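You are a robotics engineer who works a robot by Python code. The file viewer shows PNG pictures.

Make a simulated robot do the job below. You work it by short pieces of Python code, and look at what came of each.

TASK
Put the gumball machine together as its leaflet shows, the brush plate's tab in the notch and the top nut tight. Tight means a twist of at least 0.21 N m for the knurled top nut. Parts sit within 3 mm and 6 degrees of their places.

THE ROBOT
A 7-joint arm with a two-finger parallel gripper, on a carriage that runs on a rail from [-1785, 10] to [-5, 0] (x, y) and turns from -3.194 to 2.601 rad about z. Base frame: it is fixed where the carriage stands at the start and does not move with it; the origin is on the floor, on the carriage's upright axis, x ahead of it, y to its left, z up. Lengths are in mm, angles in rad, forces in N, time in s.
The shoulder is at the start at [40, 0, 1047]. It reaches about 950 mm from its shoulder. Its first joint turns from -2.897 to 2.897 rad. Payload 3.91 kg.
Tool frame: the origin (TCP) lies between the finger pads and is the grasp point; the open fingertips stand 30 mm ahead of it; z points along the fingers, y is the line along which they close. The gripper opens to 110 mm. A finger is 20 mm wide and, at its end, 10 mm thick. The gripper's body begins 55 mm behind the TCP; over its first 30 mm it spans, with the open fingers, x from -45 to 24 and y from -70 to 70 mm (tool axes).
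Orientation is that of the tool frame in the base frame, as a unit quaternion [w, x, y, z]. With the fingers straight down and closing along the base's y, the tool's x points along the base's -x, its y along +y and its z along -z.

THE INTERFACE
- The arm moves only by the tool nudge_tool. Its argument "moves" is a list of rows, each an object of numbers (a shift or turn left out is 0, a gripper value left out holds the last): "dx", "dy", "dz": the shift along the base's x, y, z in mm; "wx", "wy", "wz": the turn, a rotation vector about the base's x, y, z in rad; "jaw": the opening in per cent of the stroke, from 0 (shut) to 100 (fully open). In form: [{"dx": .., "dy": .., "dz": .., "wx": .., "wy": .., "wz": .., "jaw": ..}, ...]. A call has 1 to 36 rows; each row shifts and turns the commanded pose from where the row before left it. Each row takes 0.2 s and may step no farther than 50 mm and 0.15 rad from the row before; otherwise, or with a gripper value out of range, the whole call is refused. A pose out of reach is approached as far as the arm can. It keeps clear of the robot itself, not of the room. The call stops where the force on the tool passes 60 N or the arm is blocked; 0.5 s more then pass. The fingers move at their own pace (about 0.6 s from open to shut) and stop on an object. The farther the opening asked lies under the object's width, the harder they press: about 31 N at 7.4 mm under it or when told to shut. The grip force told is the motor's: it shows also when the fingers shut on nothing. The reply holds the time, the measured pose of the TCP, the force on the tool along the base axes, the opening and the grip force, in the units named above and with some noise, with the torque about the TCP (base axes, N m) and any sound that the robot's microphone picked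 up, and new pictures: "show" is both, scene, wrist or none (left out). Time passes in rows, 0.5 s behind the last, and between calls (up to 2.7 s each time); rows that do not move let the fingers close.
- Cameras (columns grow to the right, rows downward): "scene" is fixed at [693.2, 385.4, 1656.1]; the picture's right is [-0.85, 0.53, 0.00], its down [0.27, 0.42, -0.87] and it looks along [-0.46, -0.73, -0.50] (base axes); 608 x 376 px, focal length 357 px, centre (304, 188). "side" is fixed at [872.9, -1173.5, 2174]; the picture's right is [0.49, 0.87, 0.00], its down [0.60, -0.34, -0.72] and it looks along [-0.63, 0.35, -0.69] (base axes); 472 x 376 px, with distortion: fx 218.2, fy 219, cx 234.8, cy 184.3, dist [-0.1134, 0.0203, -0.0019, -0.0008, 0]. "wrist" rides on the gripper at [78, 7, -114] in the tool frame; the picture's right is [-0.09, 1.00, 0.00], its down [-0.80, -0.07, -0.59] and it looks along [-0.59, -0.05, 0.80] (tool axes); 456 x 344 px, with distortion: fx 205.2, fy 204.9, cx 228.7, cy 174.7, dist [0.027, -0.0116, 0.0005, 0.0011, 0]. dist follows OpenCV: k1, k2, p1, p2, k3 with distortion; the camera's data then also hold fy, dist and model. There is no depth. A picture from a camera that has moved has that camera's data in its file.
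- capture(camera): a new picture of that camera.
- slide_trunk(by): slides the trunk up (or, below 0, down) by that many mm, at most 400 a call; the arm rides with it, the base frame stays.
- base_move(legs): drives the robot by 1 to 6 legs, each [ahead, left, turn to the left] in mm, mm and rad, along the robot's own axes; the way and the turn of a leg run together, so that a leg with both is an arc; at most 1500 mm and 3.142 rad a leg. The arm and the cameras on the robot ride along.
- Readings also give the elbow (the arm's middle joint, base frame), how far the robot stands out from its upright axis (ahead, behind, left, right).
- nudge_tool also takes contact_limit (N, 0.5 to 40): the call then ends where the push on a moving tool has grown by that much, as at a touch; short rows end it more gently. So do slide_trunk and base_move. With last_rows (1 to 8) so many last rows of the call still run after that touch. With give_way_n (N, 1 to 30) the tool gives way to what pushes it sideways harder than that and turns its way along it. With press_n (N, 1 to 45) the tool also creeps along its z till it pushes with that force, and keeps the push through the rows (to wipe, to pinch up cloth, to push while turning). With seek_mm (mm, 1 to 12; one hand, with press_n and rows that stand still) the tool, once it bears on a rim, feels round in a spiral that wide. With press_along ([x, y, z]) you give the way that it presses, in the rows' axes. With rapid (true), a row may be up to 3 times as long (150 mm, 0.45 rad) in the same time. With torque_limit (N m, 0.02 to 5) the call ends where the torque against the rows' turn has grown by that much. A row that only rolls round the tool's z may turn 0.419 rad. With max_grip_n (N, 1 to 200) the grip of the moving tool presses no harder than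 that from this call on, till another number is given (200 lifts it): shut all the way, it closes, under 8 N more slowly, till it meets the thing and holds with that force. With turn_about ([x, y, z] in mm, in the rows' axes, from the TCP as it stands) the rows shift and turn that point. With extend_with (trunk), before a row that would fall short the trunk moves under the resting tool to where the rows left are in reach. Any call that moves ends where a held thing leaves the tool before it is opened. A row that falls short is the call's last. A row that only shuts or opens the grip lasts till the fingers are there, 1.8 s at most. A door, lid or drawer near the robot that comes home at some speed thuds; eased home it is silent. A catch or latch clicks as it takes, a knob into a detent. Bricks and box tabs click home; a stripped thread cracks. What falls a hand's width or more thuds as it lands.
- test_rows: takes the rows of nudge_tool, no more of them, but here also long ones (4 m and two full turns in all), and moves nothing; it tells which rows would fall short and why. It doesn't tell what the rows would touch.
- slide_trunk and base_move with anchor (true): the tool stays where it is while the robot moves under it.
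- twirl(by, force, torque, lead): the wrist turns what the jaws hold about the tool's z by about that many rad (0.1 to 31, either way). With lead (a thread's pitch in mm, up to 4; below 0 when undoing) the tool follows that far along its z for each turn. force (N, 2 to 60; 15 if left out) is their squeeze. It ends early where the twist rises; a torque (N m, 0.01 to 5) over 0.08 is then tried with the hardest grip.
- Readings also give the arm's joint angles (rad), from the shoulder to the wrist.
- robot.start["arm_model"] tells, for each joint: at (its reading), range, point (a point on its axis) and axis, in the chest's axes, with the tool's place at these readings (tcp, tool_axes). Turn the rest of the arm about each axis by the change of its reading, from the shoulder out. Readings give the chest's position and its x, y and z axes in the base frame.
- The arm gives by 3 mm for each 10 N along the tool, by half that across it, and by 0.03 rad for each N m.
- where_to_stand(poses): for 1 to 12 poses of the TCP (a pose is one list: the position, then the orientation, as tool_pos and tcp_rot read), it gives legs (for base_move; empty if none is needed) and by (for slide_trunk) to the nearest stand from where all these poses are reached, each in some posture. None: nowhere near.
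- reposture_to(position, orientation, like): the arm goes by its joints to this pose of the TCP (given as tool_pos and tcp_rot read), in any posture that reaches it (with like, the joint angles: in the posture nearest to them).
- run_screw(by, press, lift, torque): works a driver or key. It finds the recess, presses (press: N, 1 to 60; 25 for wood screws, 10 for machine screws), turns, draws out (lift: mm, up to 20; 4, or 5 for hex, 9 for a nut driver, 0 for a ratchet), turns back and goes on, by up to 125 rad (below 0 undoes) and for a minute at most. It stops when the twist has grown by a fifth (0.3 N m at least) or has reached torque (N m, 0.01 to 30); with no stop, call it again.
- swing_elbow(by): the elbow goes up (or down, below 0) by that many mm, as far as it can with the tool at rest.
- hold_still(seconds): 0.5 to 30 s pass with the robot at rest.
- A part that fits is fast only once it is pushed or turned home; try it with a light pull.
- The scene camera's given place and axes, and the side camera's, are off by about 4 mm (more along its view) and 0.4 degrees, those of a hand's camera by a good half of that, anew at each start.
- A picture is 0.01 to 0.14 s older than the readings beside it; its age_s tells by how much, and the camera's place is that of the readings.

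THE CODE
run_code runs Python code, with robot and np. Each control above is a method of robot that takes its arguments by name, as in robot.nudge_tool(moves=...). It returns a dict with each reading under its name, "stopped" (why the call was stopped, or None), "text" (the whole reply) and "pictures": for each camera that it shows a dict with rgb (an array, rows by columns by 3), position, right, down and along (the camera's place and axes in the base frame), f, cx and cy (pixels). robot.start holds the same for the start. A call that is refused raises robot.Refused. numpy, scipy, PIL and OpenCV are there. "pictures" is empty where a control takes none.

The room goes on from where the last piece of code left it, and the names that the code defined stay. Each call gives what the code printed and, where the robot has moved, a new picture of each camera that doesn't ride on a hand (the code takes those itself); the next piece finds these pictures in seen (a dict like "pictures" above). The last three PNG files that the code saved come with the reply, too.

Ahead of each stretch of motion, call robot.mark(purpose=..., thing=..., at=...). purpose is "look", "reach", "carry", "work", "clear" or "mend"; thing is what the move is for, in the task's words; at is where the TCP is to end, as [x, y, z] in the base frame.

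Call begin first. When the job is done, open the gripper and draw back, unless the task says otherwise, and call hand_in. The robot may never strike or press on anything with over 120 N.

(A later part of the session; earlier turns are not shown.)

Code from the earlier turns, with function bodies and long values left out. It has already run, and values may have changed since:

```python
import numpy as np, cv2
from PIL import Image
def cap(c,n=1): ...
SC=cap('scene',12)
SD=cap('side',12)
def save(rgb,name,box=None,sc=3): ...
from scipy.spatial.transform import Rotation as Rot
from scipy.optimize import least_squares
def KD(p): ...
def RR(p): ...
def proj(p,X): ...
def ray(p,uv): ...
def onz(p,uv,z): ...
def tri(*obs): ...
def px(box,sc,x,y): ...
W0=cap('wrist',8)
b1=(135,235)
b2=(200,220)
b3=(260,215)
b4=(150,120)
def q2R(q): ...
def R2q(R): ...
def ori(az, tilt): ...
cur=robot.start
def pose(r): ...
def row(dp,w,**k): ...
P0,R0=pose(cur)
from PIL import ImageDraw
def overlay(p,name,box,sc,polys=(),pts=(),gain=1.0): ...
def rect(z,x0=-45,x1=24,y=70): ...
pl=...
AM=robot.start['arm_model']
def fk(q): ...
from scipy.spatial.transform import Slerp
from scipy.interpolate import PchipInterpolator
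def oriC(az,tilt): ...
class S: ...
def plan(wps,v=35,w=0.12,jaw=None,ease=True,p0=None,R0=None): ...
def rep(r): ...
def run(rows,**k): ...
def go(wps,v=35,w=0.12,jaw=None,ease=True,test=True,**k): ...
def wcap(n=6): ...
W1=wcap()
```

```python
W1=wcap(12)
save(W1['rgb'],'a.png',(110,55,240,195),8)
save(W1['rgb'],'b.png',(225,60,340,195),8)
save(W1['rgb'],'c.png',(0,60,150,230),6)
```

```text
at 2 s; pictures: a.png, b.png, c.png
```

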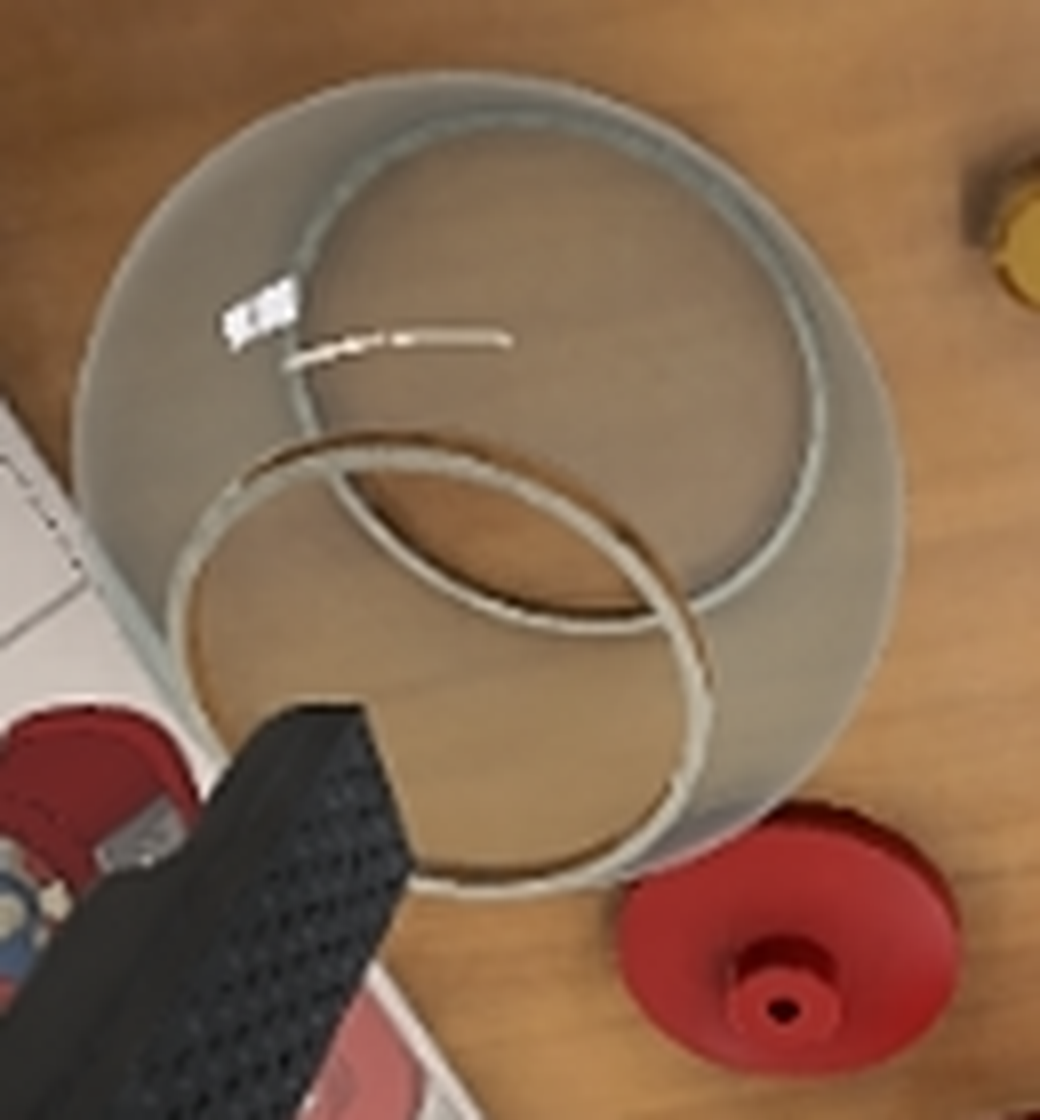

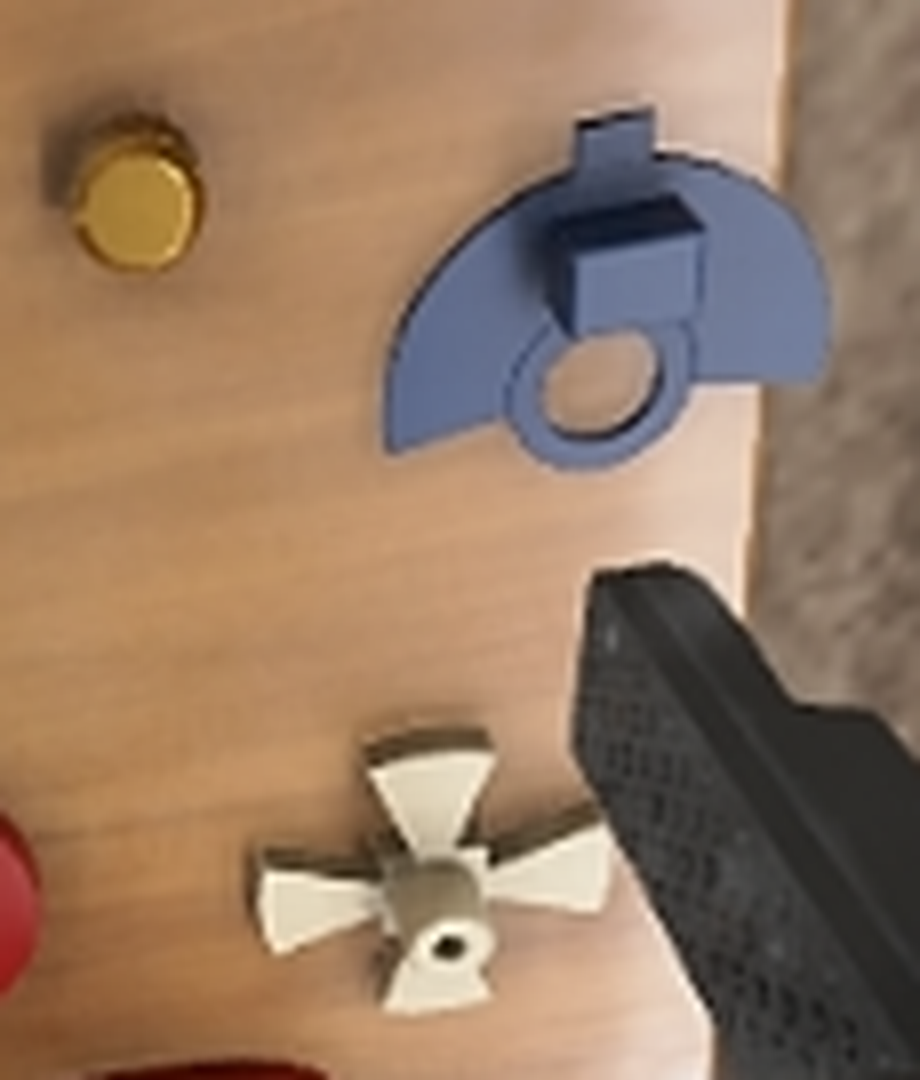

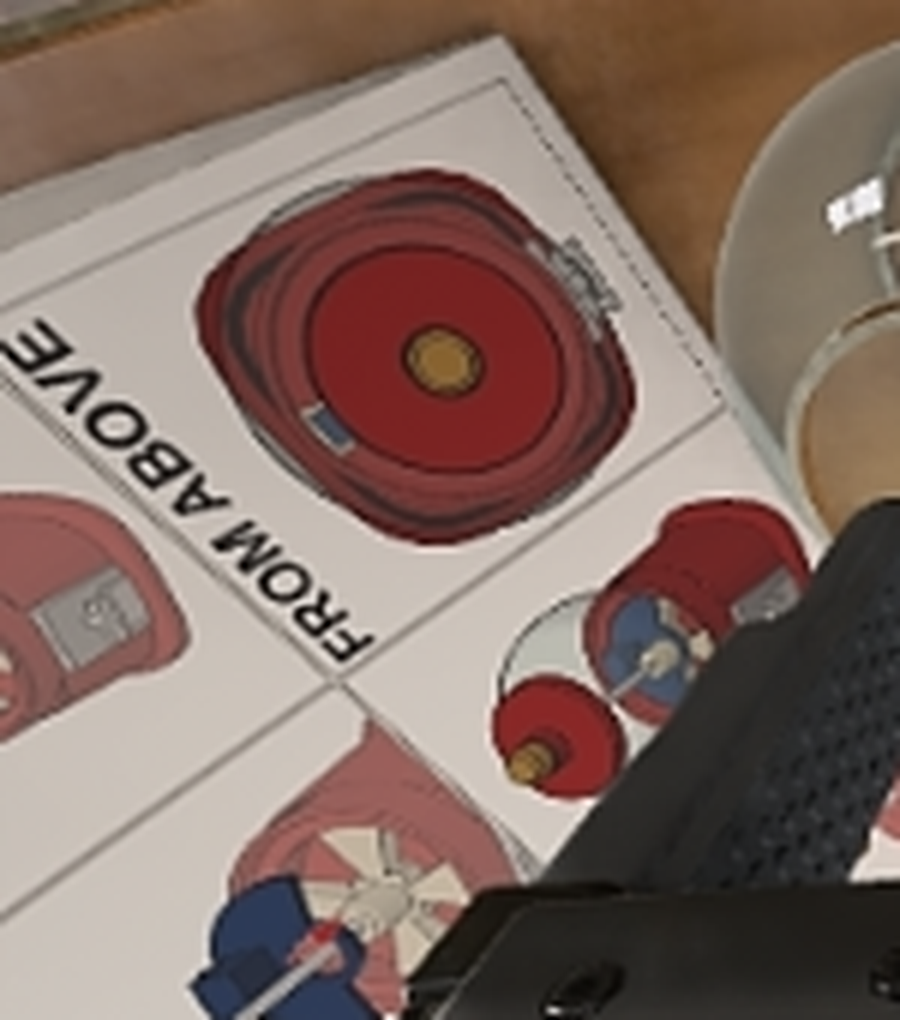

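```python
ps=[robot.capture(camera='wrist') for i in range(6)]
for r in ps: 
    p=r['pictures']['wrist']; print(p['position'],p['along']*1000,p['right']*1000,r.get('tool_pos'))
print(W1['position'],W1['tp'])
bb=(225,60)
print('wheelhole',tri((SC,px(b2,9,287,818)),(SD,px(b3,12,688,424)),(W1,px(bb,8,448,946))))
print('nut',tri((W0,px(b4,6,660,394)),(W1,px(bb,8,138,210))))
for z in (808,):
    c=[onz(W1,px(bb,8,*u),z) for u in [(368,770),(495,753),(260,872),(275,954),(385,1010),(493,1000),(603,912)]]
    print(np.array(c))
    for i in (0,2,4):
        d=c[i+1]-c[i]; print(np.degrees(np.arctan2(d[1],d[0])),(c[i]+c[i+1])/2)
# base: front plate top edge, notch
for z in (895,):
    a=onz(SC,px(b1,10,300,768),z);b=onz(SC,px(b1,10,490,695),z);print(a,b,np.degrees(np.arctan2(*(a-b)[[1,0]])))
print(onz(SC,px(b1,10,323,545),910),onz(SC,px(b1,10,280,425),918))
```

```text
[ 171.9 -370.  1169.6] [ 655.4 -143.8 -741.5] [225.4 974.3  10.3] None
[ 171.9 -370.  1169.6] [ 655.4 -143.8 -741.5] [225.4 974.3  10.3] None
[ 171.9 -370.  1169.6] [ 655.4 -143.8 -741.5] [225.4 974.3  10.3] None
[ 171.9 -370.  1169.6] [ 655.4 -143.8 -741.5] [225.4 974.3  10.3] None
[ 171.9 -370.  1169.6] [ 655.4 -143.8 -741.5] [225.4 974.3  10.3] None
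[ 171.9 -370.  1169.6] [ 655.4 -143.8 -741.5] [225.4 974.3  10.3] None
[ 171.9 -370.  1169.6] [ 258.8 -387.8 1061.7]
wheelhole (array([ 498.06, -322.52,  843.54]), [array([-2.1,  1.2]), array([-0.8, -0.7]), array([1.1, 0.2])])
nut (array([ 294.34, -371.3 ,  819.41]), [array([-0.2,  0.1]), array([ 0.3, -0.2])])
[[ 459.9  -337.32  808.  ]
 [ 462.18 -303.16  808.  ]
 [ 489.77 -371.12  808.  ]
 [ 523.5  -371.08  808.  ]
 [ 555.71 -340.67  808.  ]
 [ 559.11 -307.6   808.  ]
 [ 529.12 -274.42  808.  ]]
86.18497709666694 [ 461.04 -320.24  808.  ]
0.06800764980016732 [ 506.63 -371.1   808.  ]
84.13112551405766 [ 557.41 -324.13  808.  ]
[ 656.46 -370.49  895.  ] [ 606.46 -368.5   895.  ] -2.2832273058621904
[ 632.52 -432.43  910.  ] [ 632.05 -477.81  918.  ]
at 2 s; pictures: none, as the robot has not moved
```

```python
go([([420,-325,1005],oriC(-24,32))])
W2=wcap(10); save(W2['rgb'],'a.png',(0,0,456,230),3); save(W2['rgb'],'b.png',(160,50,300,210),7)
```

```text
t 4.1 stopped None pos [ 419.1 -323.5 1007.1] err [-0.9  1.5  2.1] rerr [0.08 0.19 0.  ] F [-0.6, 0.3, 0.3] T [-0.01, 0.03, -0.05] w 110.1 gf 0.0 q [0.426, 0.227, -0.396, 2.154, 0.866, 0.368, -1.122] trunk [-492.0, 98.0]
    ["joints allow a turn about the tool's z of: [4.363, -3.665]"]
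at 4 s; pictures: scene, side, a.png, b.png
```

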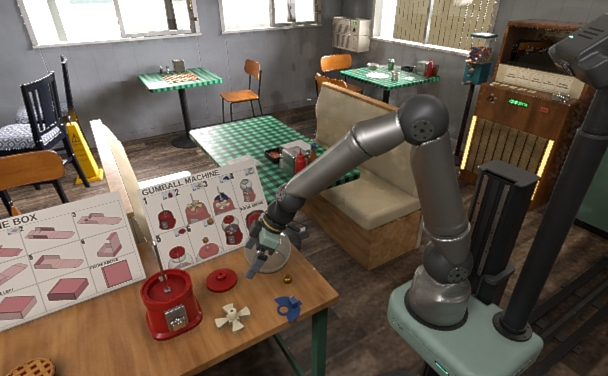

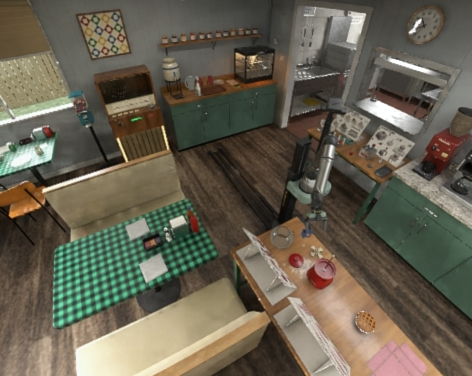

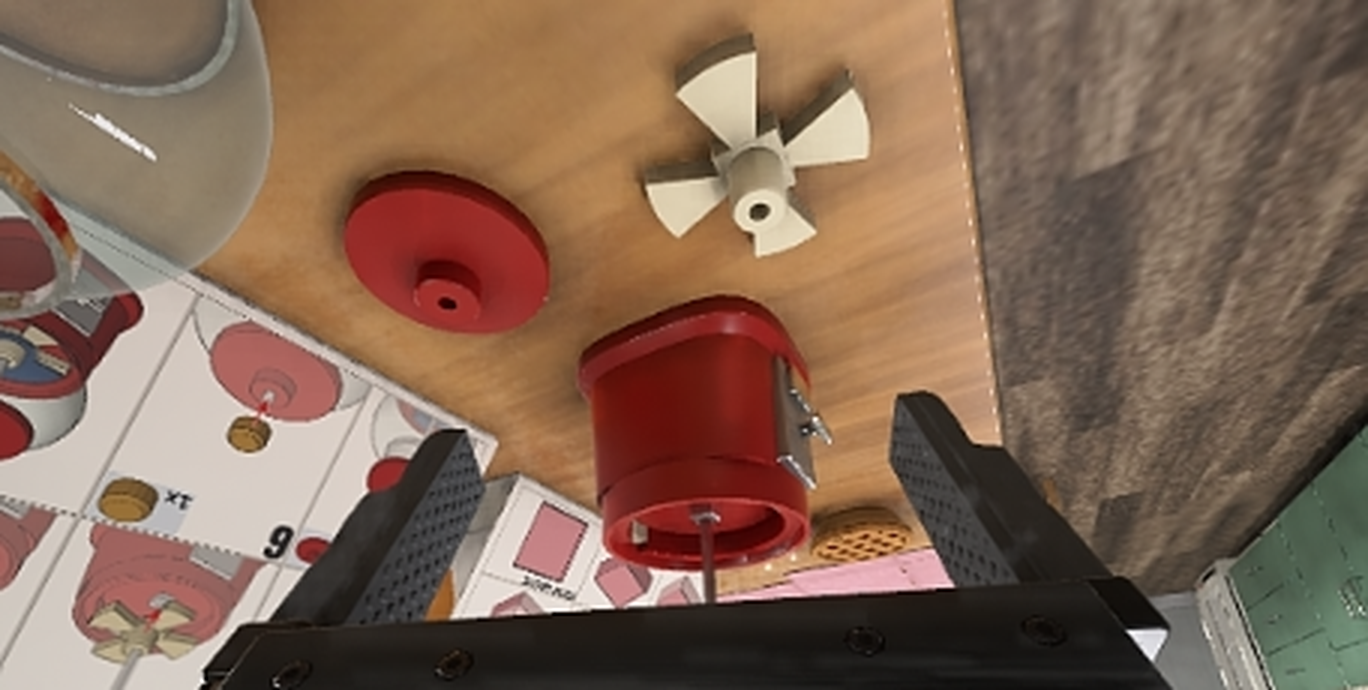

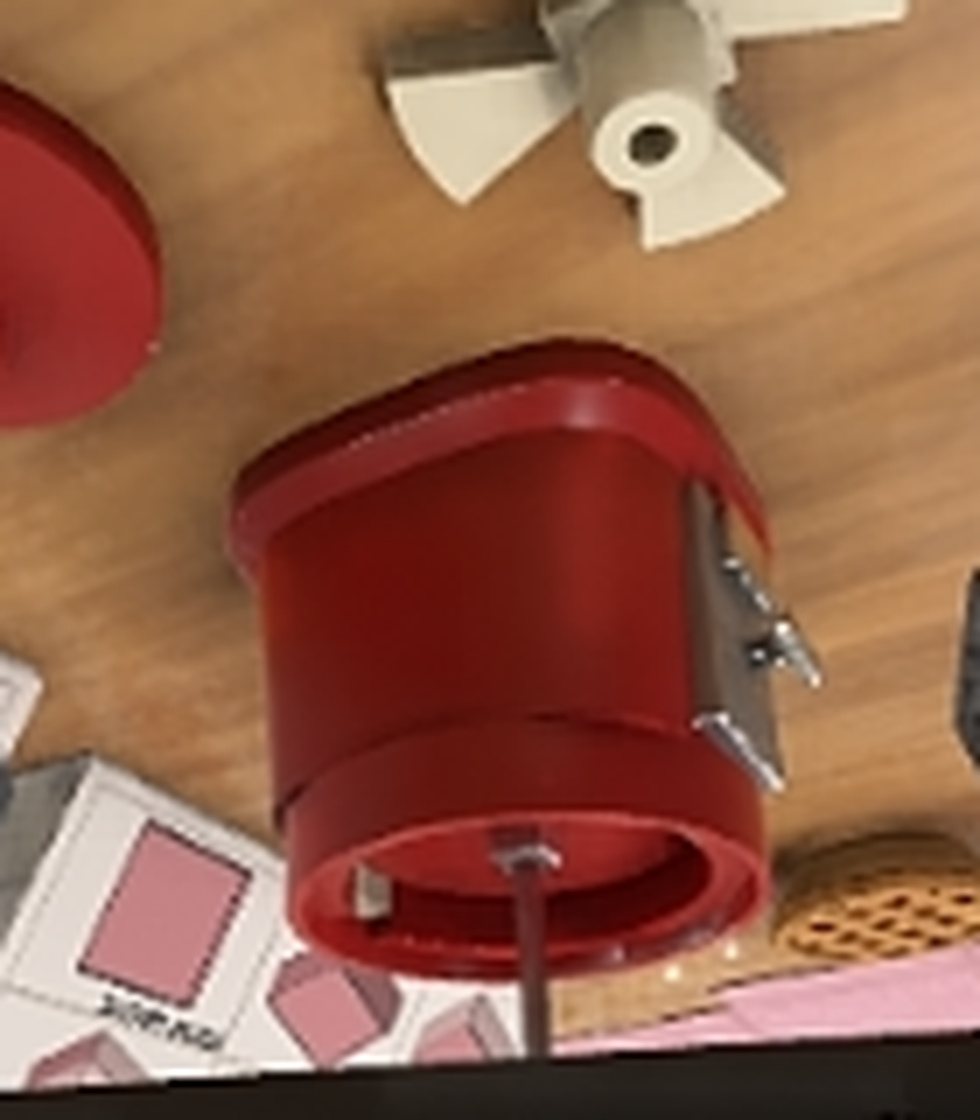

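```python
def tool2(p,X): return p['tp']+p['tR'].apply(np.array(X,float))
def fing(p,w):
    return [tool2(p,[[10,s*w/2,-20],[10,s*w/2,30],[-10,s*w/2,30],[-10,s*w/2,-20]]) for s in(-1,1)]+[tool2(p,[[24,-70,-55],[24,70,-55]])]
overlay(W2,'a.png',(110,115,350,225),5,fing(W2,110),gain=1.6)
save(W2['rgb'],'b.png',(205,5,300,95),11)
save(W2['rgb'],'c.png',(105,45,195,120),11)
print(W2['tR'].inv().apply(W2['position']-W2['tp']),W2['tR'].inv().apply(RR(W2)))
print(W1['tR'].inv().apply(W1['position']-W1['tp']),W1['tR'].inv().apply(RR(W1)))
```

```text
[  77.26    7.8  -113.2 ] [[-0.09  1.    0.  ]
 [-0.8  -0.07 -0.6 ]
 [-0.59 -0.05  0.8 ]]
[  77.06    5.6  -116.37] [[-0.09  1.   -0.  ]
 [-0.8  -0.07 -0.59]
 [-0.59 -0.05  0.81]]
at 4 s; pictures: a.png, b.png, c.png
```

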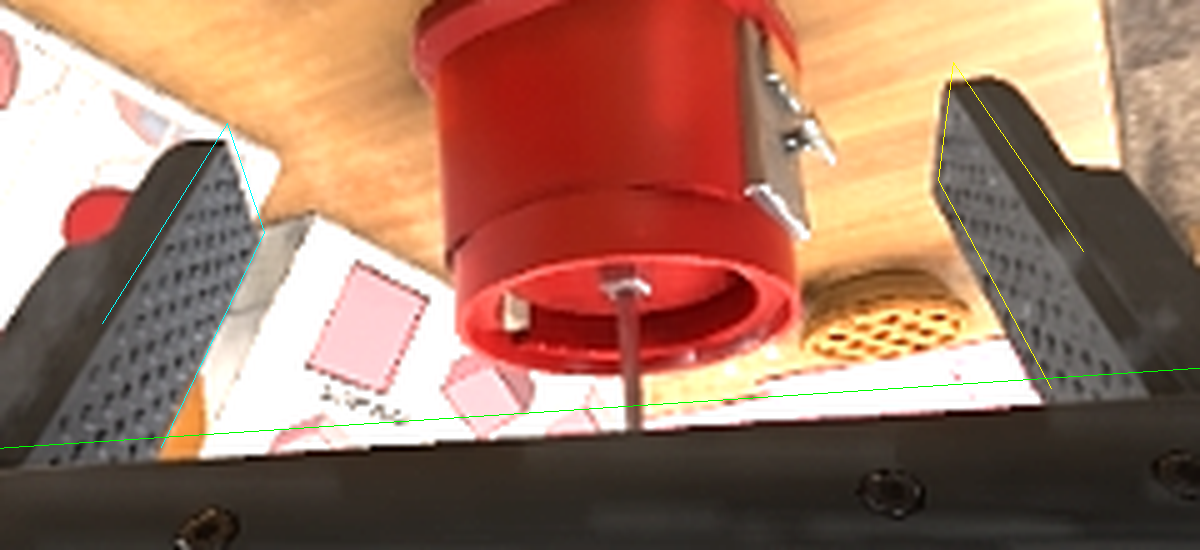

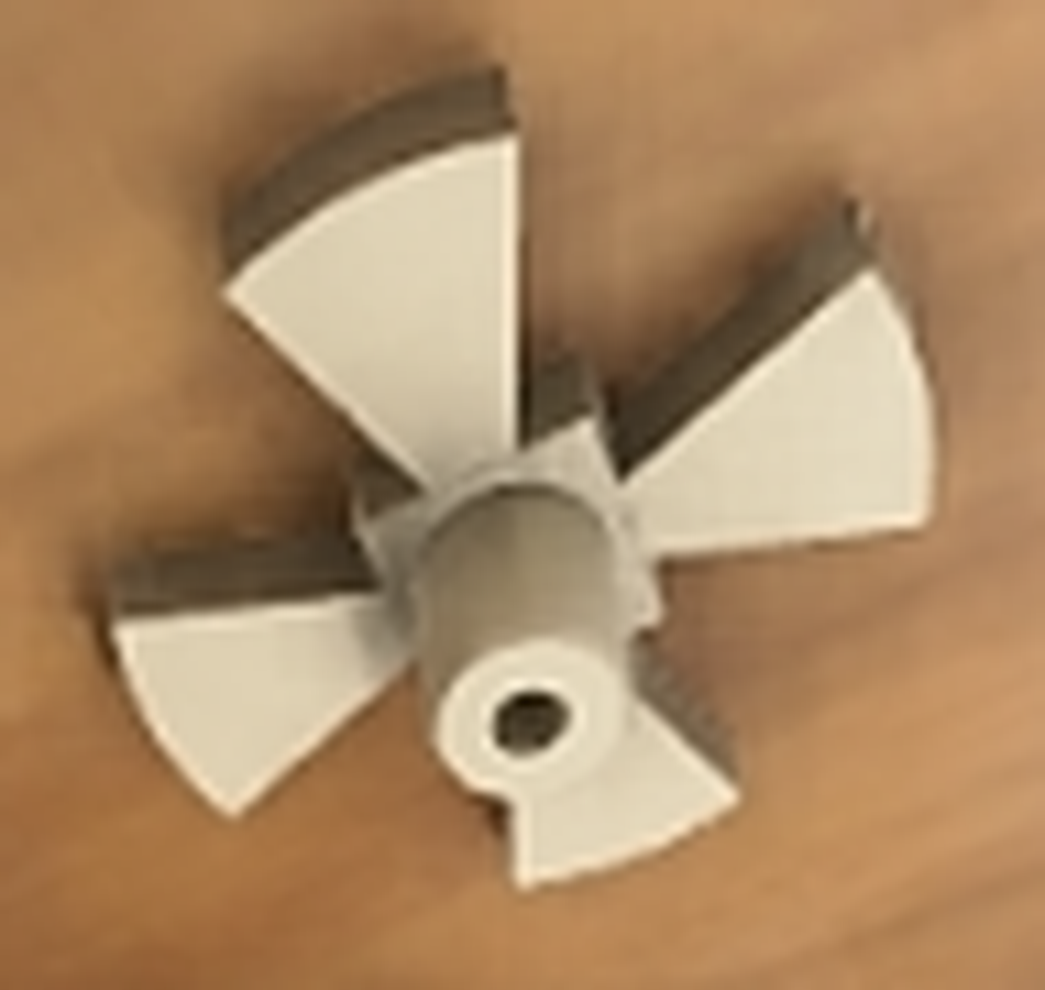

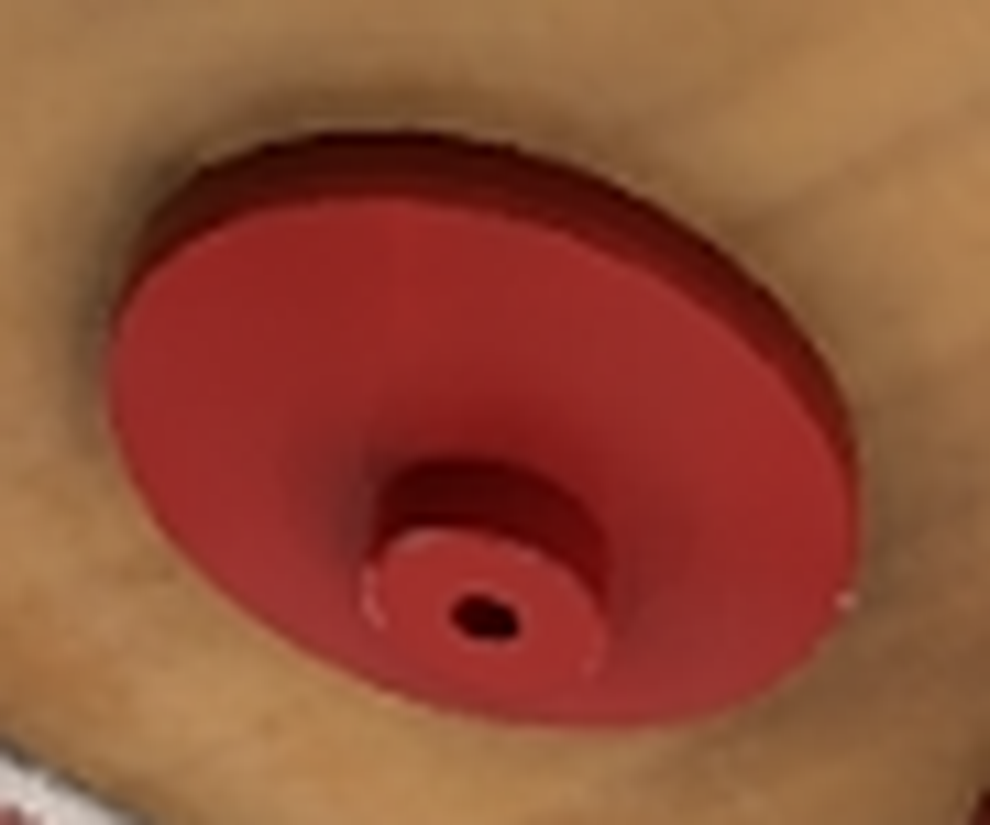

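```python
MR=Rot.from_matrix((oriC(0,0).inv().apply(RR(robot.start['pictures']['wrist']))).T) # cam->tool
MP=np.array([78,7,-114.])
def camtool(p):
    Rc=Rot.from_matrix(RR(p).T); Rt=Rc*MR.inv(); return p['position']-Rt.apply(MP),Rt
for p in (W0,W1,W2):
    a,b=camtool(p); print(a,p['tp'],np.degrees((b*p['tR'].inv()).as_rotvec()))
bw=(205,5);bl=(105,45);bg=(110,55);bb2=(160,50)
OBS={
'rodtop':[('SC',px(b1,10,187,68)),('SD',px(b3,12,884,490))],
'drive':[('SC',px(b1,10,323,543)),('SD',px(b3,12,773,656)),('W2',px(bb2,7,526,855))],
'lidhole':[('SC',px(b2,9,186,486)),('SD',px(b3,12,441,518)),('W1',px(bg,8,783,1010)),('W2',px(bl,11,485,618))],
'wheelhole':[('SC',px(b2,9,287,818)),('SD',px(b3,12,688,424)),('W1',px(bb,8,448,946)),('W2',px(bw,11,531,721))],
'v1':[('SC',px(b2,9,415,775)),('W1',px(bb,8,366,770)),('W2',px(bw,11,224,294))],
'v2':[('SC',px(b2,9,455,842)),('W1',px(bb,8,497,752)),('W2',px(bw,11,518,133))],
'v3':[('SC',px(b2,9,398,962)),('W2',px(bw,11,874,268))],
'v4':[('SC',px(b2,9,294,1004)),('W1',px(bb,8,604,913)),('W2',px(bw,11,927,524))],
'v5':[('SC',px(b2,9,165,972)),('W1',px(bb,8,494,1001)),('W2',px(bw,11,741,798))],
'v6':[('SC',px(b2,9,133,900)),('W1',px(bb,8,384,1011)),('W2',px(bw,11,519,890))],
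'v7':[('SC',px(b2,9,199,790)),('W1',px(bb,8,275,955)),('W2',px(bw,11,233,820))],
'v8':[('SC',px(b2,9,297,747)),('W1',px(bb,8,259,871)),('W2',px(bw,11,113,626))],
'ring':[('SC',px(b2,9,755,804)),('SD',px(b3,12,577,240)),('W1',px(bb,8,602,384))],
'pl1':[('SC',px(b2,9,668,716)),('W1',px(bb,8,389,456))],
'pl2':[('SC',px(b2,9,806,924)),('W1',px(bb,8,822,386))],
'nut':[('W0',px(b4,6,660,394)),('W1',px(bb,8,138,210)),('SC',px(b2,9,788,517))],
'globetop':[('SC',px(b2,9,598,120)),('SD',px(b3,12,280,203))],
}
RAW=dict(SC=SC,SD=SD,W0=W0,W1=W1,W2=W2)
def corr(p,dp,dw):
    # dp,dw in camera frame
    q=dict(p);Rc=Rot.from_matrix(RR(p).T)
    q['position']=p['position']+Rc.apply(dp);M=(Rc*Rot.from_rotvec(dw)).as_matrix()
    q['right'],q['down'],q['along']=M.T;return q
FT=[([9,-55,30],px((110,115),5,227,140)),([-9,-55,30],px((110,115),5,258,236)),([9,55,30],px((110,115),5,946,82)),([-9,55,30],px((110,115),5,935,186))]
def BA(verbose=True):
    names=list(OBS);wn=[k for k in RAW if k[0]=='W']
    X0=np.array([tri(*[(RAW[c],u) for c,u in OBS[n]])[0] for n in names])
    def cams(x):
        C={'SC':corr(SC,x[0:3],x[3:6]),'SD':corr(SD,x[6:9],x[9:12])}
        for i,k in enumerate(wn): C[k]=corr(RAW[k],x[12:15]+x[18+6*i:21+6*i],x[15:18]+x[21+6*i:24+6*i])
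        return C
    n0=18+6*len(wn)
    sig=np.r_[[3,3,6],[.006]*3,[3,3,6],[.006]*3,[2,2,3],[.004]*3,np.tile([.8,.8,.8,.0015,.0015,.0015],len(wn))]
    def f(x):
        C=cams(x);X=x[n0:].reshape(-1,3);r=[x[:n0]/sig]
        for n,P in zip(names,X):
            for c,u in OBS[n]: r.append((proj(C[c],P)[0]-u)/(0.5 if c=='SD' else 0.3))
        a,b=camtool(W2); cw=corr(W2,x[12:15],x[15:18])
        for P,u in FT: r.append((proj(cw,a+b.apply(P))[0]-u)/1.0)
        return np.concatenate(r)
    s=least_squares(f,np.r_[np.zeros(n0),X0.ravel()],loss='soft_l1',x_scale=np.r_[sig,np.ones(X0.size)])
    C=cams(s.x);X=dict(zip(names,s.x[n0:].reshape(-1,3)))
    if verbose:
        print('cost',s.cost);print((s.x[:n0]/np.tile([1,1,1,.01745,.01745,.01745],n0//6)).reshape(-1,6))
        for n in names: print(n,X[n],[(c,np.round(proj(C[c],X[n])[0]-u,1).tolist()) for c,u in OBS[n]])
    return C,X,s.x
C,X,xs=BA()
```

```text
[  51.6 -425.1 1088.2] [  51.4 -426.8 1086.1] [-0.   -0.11  0.  ]
[ 259.14 -389.14 1064.  ] [ 258.8 -387.8 1061.7] [0.04 0.09 0.05]
[ 420.39 -323.52 1007.15] [ 419.1 -323.5 1007.1] [-0.04 -0.15 -0.14]
cost 16.50447422040962
[[-2.69  1.81  0.62 -0.64 -0.37  0.32]
 [-0.32  0.66 -0.57 -0.19 -0.11  0.06]
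 [ 1.1  -0.52 -0.09  0.16  0.02  0.11]
 [-0.34 -0.21  0.06  0.02 -0.03 -0.  ]
 [ 0.19  0.34  0.27 -0.02 -0.01  0.03]
 [ 0.05  0.06 -0.88  0.01  0.04 -0.  ]]
rodtop [ 647.35 -422.8  1078.83] [('SC', [0.0, -0.0]), ('SD', [0.1, 0.1])]
drive [ 647.01 -424.76  907.33] [('SC', [0.1, 0.3]), ('SD', [-0.2, -0.1]), ('W2', [-0.1, 0.1])]
lidhole [ 478.65 -485.02  830.02] [('SC', [0.1, -0.2]), ('SD', [-0.1, 0.4]), ('W1', [-0.0, -0.1]), ('W2', [0.1, 0.0])]
wheelhole [ 506.   -321.88  833.96] [('SC', [-0.0, 0.1]), ('SD', [0.1, -0.1]), ('W1', [0.1, 0.2]), ('W2', [-0.1, -0.1])]
v1 [ 457.86 -336.21  810.  ] [('SC', [-0.0, 0.1]), ('W1', [0.2, 0.2]), ('W2', [-0.2, -0.0])]
v2 [ 458.1  -301.79  811.94] [('SC', [0.3, 0.2]), ('W1', [0.1, 0.1]), ('W2', [-0.1, 0.1])]
v3 [ 492.49 -273.27  808.93] [('SC', [-0.3, -0.1]), ('W2', [0.0, -0.1])]
v4 [ 525.65 -274.93  810.27] [('SC', [-0.0, -0.2]), ('W1', [-0.6, -0.1]), ('W2', [0.3, -0.0])]
v5 [ 554.92 -307.24  809.7 ] [('SC', [0.1, -0.0]), ('W1', [-0.4, -0.4]), ('W2', [0.2, 0.2])]
v6 [ 554.05 -340.24  808.94] [('SC', [-0.1, -0.2]), ('W1', [-0.2, 0.1]), ('W2', [0.2, -0.2])]
v7 [ 520.64 -369.67  809.97] [('SC', [-0.1, -0.1]), ('W1', [0.0, 0.0]), ('W2', [0.0, -0.1])]
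v8 [ 486.55 -368.5   809.78] [('SC', [-0.1, 0.2]), ('W1', [0.6, -0.1]), ('W2', [-0.3, 0.1])]
ring [ 364.4  -272.07  801.21] [('SC', [0.2, 0.1]), ('SD', [-0.1, -0.2]), ('W1', [-0.1, 0.1])]
pl1 [ 371.1  -321.66  800.5 ] [('SC', [0.1, 0.0]), ('W1', [-0.0, 0.0])]
pl2 [ 376.06 -222.48  802.29] [('SC', [-0.6, -0.1]), ('W1', [0.1, -0.2])]
nut [ 296.   -369.85  813.63] [('W0', [-0.1, -0.1]), ('W1', [0.1, 0.1]), ('SC', [0.1, -0.0])]
globetop [ 307.37 -484.62  923.39] [('SC', [0.0, -0.0]), ('SD', [0.0, 0.1])]
at 4 s; pictures: none, as the robot has not moved
```

```python
def circ(c,r,z,n=73): 
    a=np.linspace(0,2*np.pi,n); return np.c_[c[0]+r*np.cos(a),c[1]+r*np.sin(a),np.full(n,z)]
def sq(c,h,z,az,hy=None,off=(0,0)):
    hy=h if hy is None else hy
    P=np.array([[h,hy,0],[-h,hy,0],[-h,-hy,0],[h,-hy,0],[h,hy,0]],float)+[off[0],off[1],0]
    return Rot.from_euler('z',az,degrees=True).apply(P)+[c[0],c[1],z]
def fitcirc(obs,x0,fix={}):
    # obs: list of (cam,[uv..]) ; x=cx,cy,z,r
    def f(x):
        x=x.copy()
        for k,v in fix.items(): x[k]=v
        r=[]
        for p,us in obs:
            c=proj(p,circ(x[:2],x[3],x[2],721))
            r+=[np.min(np.linalg.norm(c-u,axis=1)) for u in us]
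        return np.array(r)
    s=least_squares(f,np.array(x0,float),diff_step=1e-4); x=s.x
    for k,v in fix.items(): x[k]=v
    return x,np.sqrt(np.mean(s.fun**2))
rod=np.array([647.,-424.5])
pl=[circ(rod,66,924),circ(rod,53,918),sq(rod,7,908,-3),np.array([[*rod,908],[*rod,1080]])]
overlay(C['W2'],'a.png',(195,150,280,205),13,pl,gain=1.3)
overlay(C['SC'],'b.png',(135,255,200,315),15,pl,gain=1.3)
wc=[506.1,-321.7]
overlay(C['W2'],'c.png',(205,5,300,95),11,[circ(wc,51,810),circ(wc,11,834),circ(wc,4.2,834),circ(wc,11,810),circ(wc,51,798),sq(wc,12,810,-3)])
```

```text
at 4 s; pictures: a.png, b.png, c.png
```

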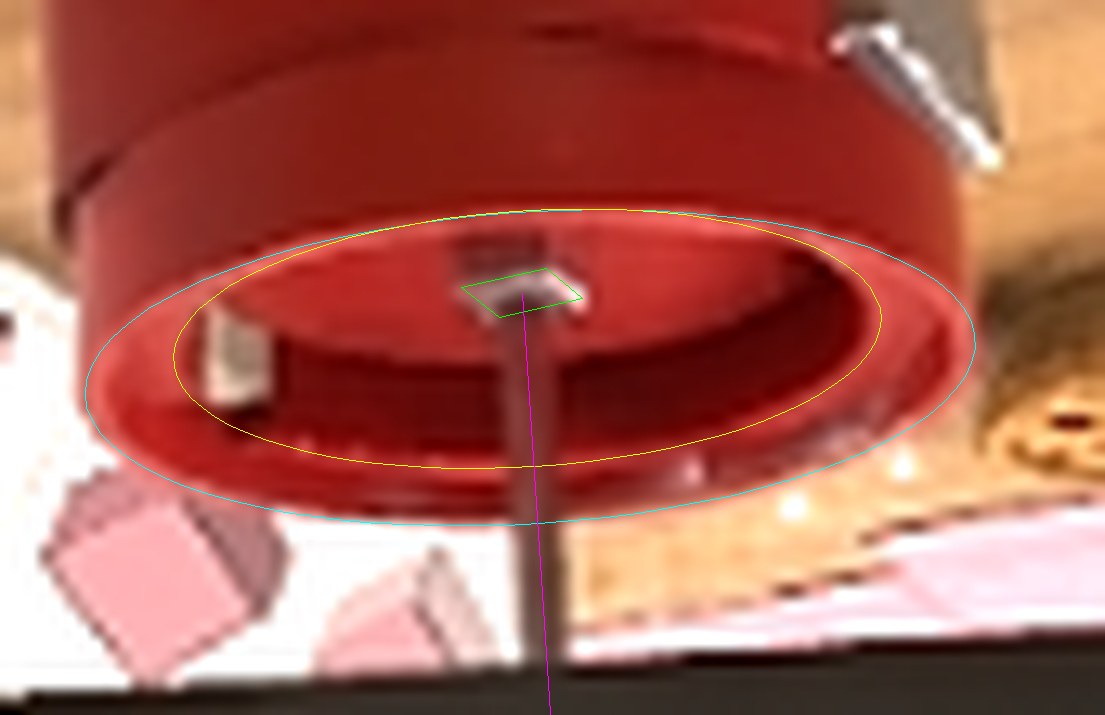

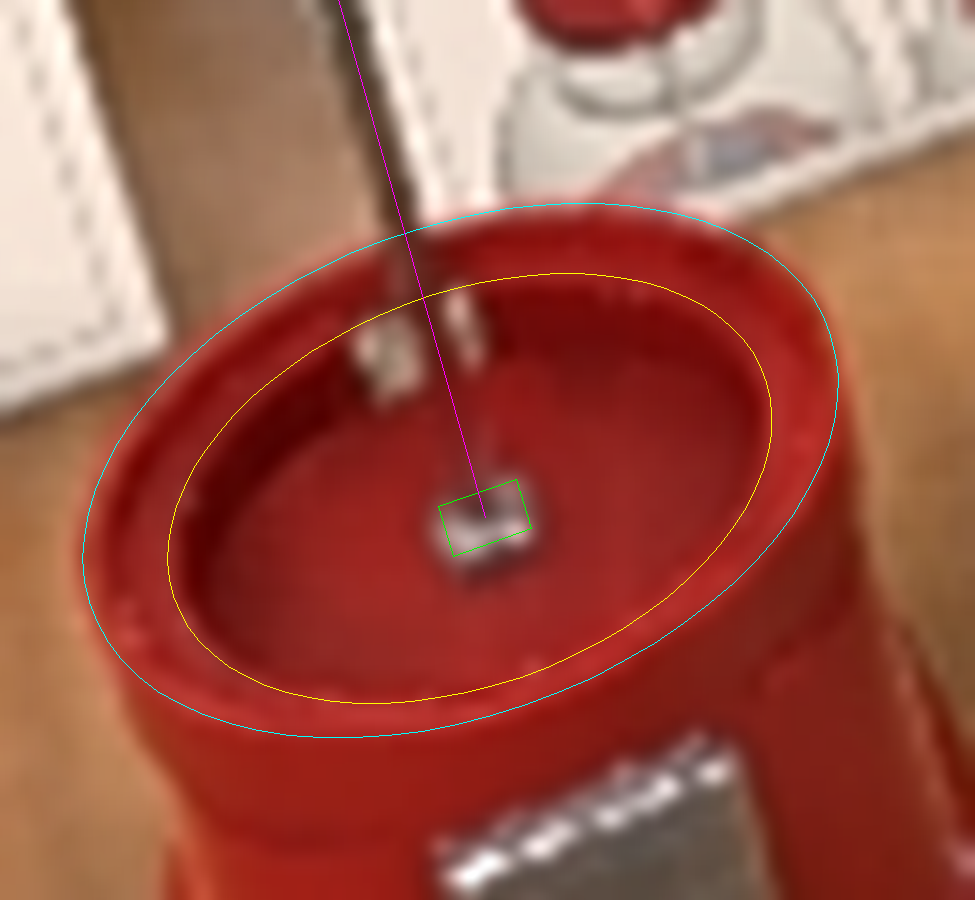

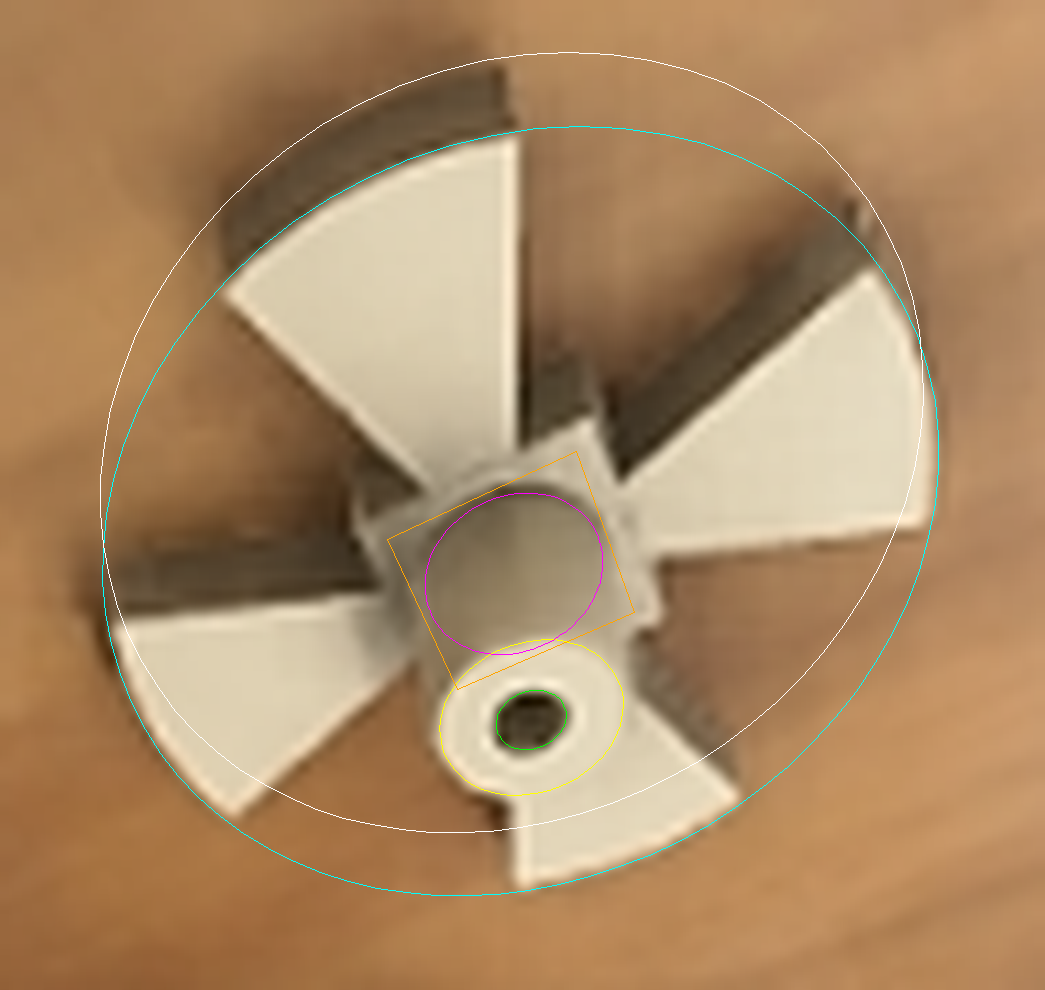

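```python
Rw=oriC(-28,45); zt=Rw.apply([0,0,1])
G=np.array([506.1,-321.7,826.]); Tg=G-20*zt
def sync():
    # offset between my commanded pose and the real one
    pass
S.p=S.p+np.array([0,1.5,2.0])   # the start reading was noisy: this is the real commanded place
pre=Tg-22*zt+[0,0,14]
go([(pre,Rw)],jaw=48)
W3=wcap(10)
def fixw(p): return corr(p,xs[12:15],xs[15:18])
print(camtool(W3)[0]-S.p)
overlay(fixw(W3),'a.png',(90,20,370,220),4,[circ(wc,50,810),circ(wc,11.7,834),circ(wc,11.7,810),circ(rod,67,924)])
```

```text
t 5.8 stopped None pos [ 479.6 -310.2  868.6] err [-0.28 -2.44 -1.1 ] rerr [-0.14  0.09  0.25] F [-0.4, 0.8, -0.2] T [0.01, 0.04, 0.03] w 52.8 gf 0.0 q [0.211, 0.661, -0.517, 2.225, 2.548, 0.588, -2.512] trunk [-492.0, 98.0]
    ["joints allow a turn about the tool's z of: [5.934, -1.92]"]
[ 0.76 -2.48 -0.26]
at 6 s; pictures: scene, side, a.png
```

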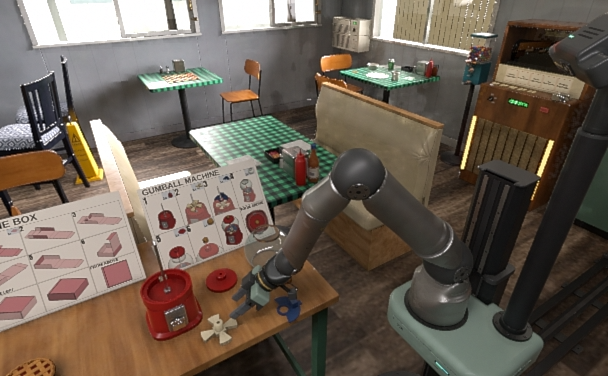

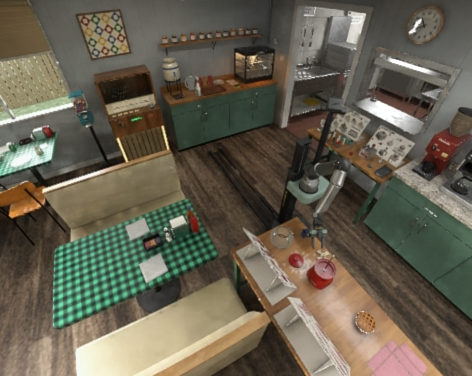

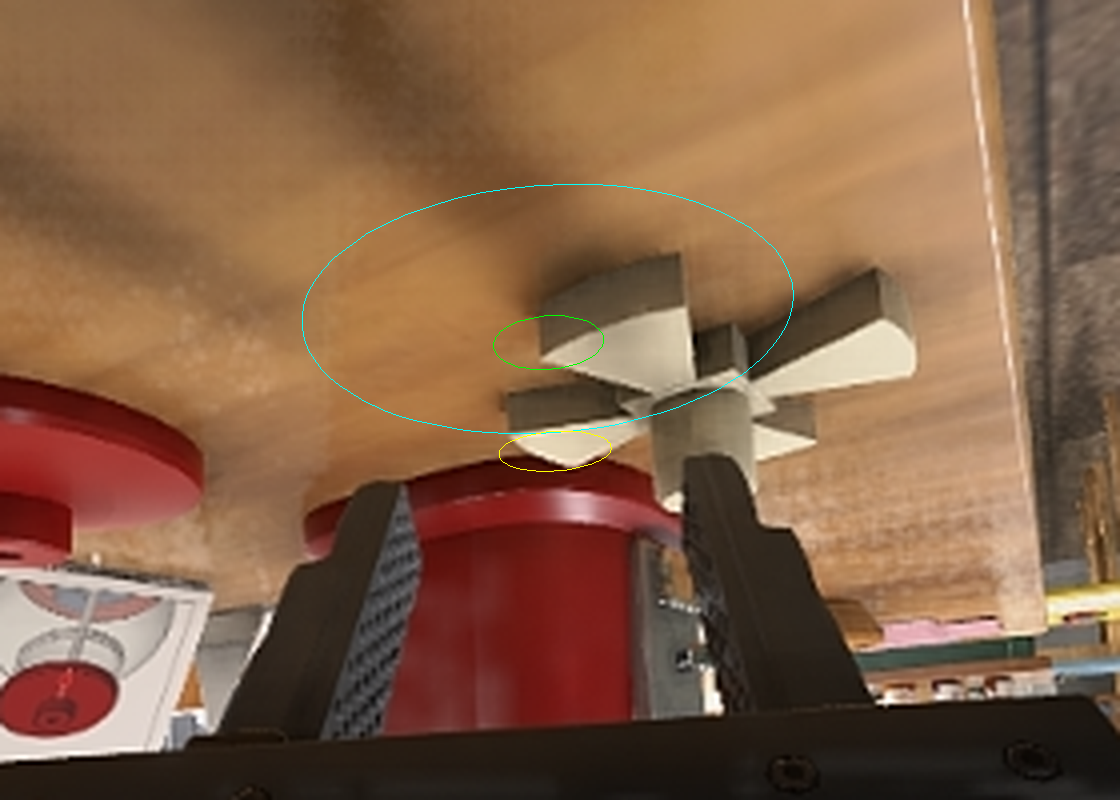

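```python
SC2=cap('scene',10); SD2=cap('side',10)
def fixs(p): return corr(p,xs[0:3],xs[3:6])
def fixd(p): return corr(p,xs[6:9],xs[9:12])
a=np.hstack([SC['rgb'][220:350,140:320],SC2['rgb'][220:350,140:320]])
save(a,'a.png',None,4)
save(SC2['rgb'],'b.png',(190,300,250,355),16)
save(W3['rgb'],'c.png',(205,70,330,160),9)
print(S.last['text'])
```

```text
t: 5.8
tool_pos: [479.6, -310.2, 868.6]
tcp_rot: [0.371, 0.221, 0.897, -0.093]
wrist_force: [-0.4, 0.8, -0.2]
ft_torque: [0.01, 0.04, 0.03]
grip_width: 52.8
gripper_force: 0.0
joint angles: [0.211, 0.661, -0.517, 2.225, 2.548, 0.588, -2.512]
elbow: [290.0, -71.9, 1328.3]
joints allow a turn about the tool's z of: [5.934, -1.92]
trunk travel left (down, up): [-492.0, 98.0]
robot x, y, heading: [1.8, 1.5, 0.003]
stands out: [521.0, 1995.0, 229.0, 355.0]
chest position: [-0.2, 0.1, 1046.8]
chest axes: [[1.0, 0.0, 0.0002], [0.0, 1.0, 0.0], [-0.0002, 0.0, 1.0]]
at 6 s; pictures: a.png, b.png, c.png
```

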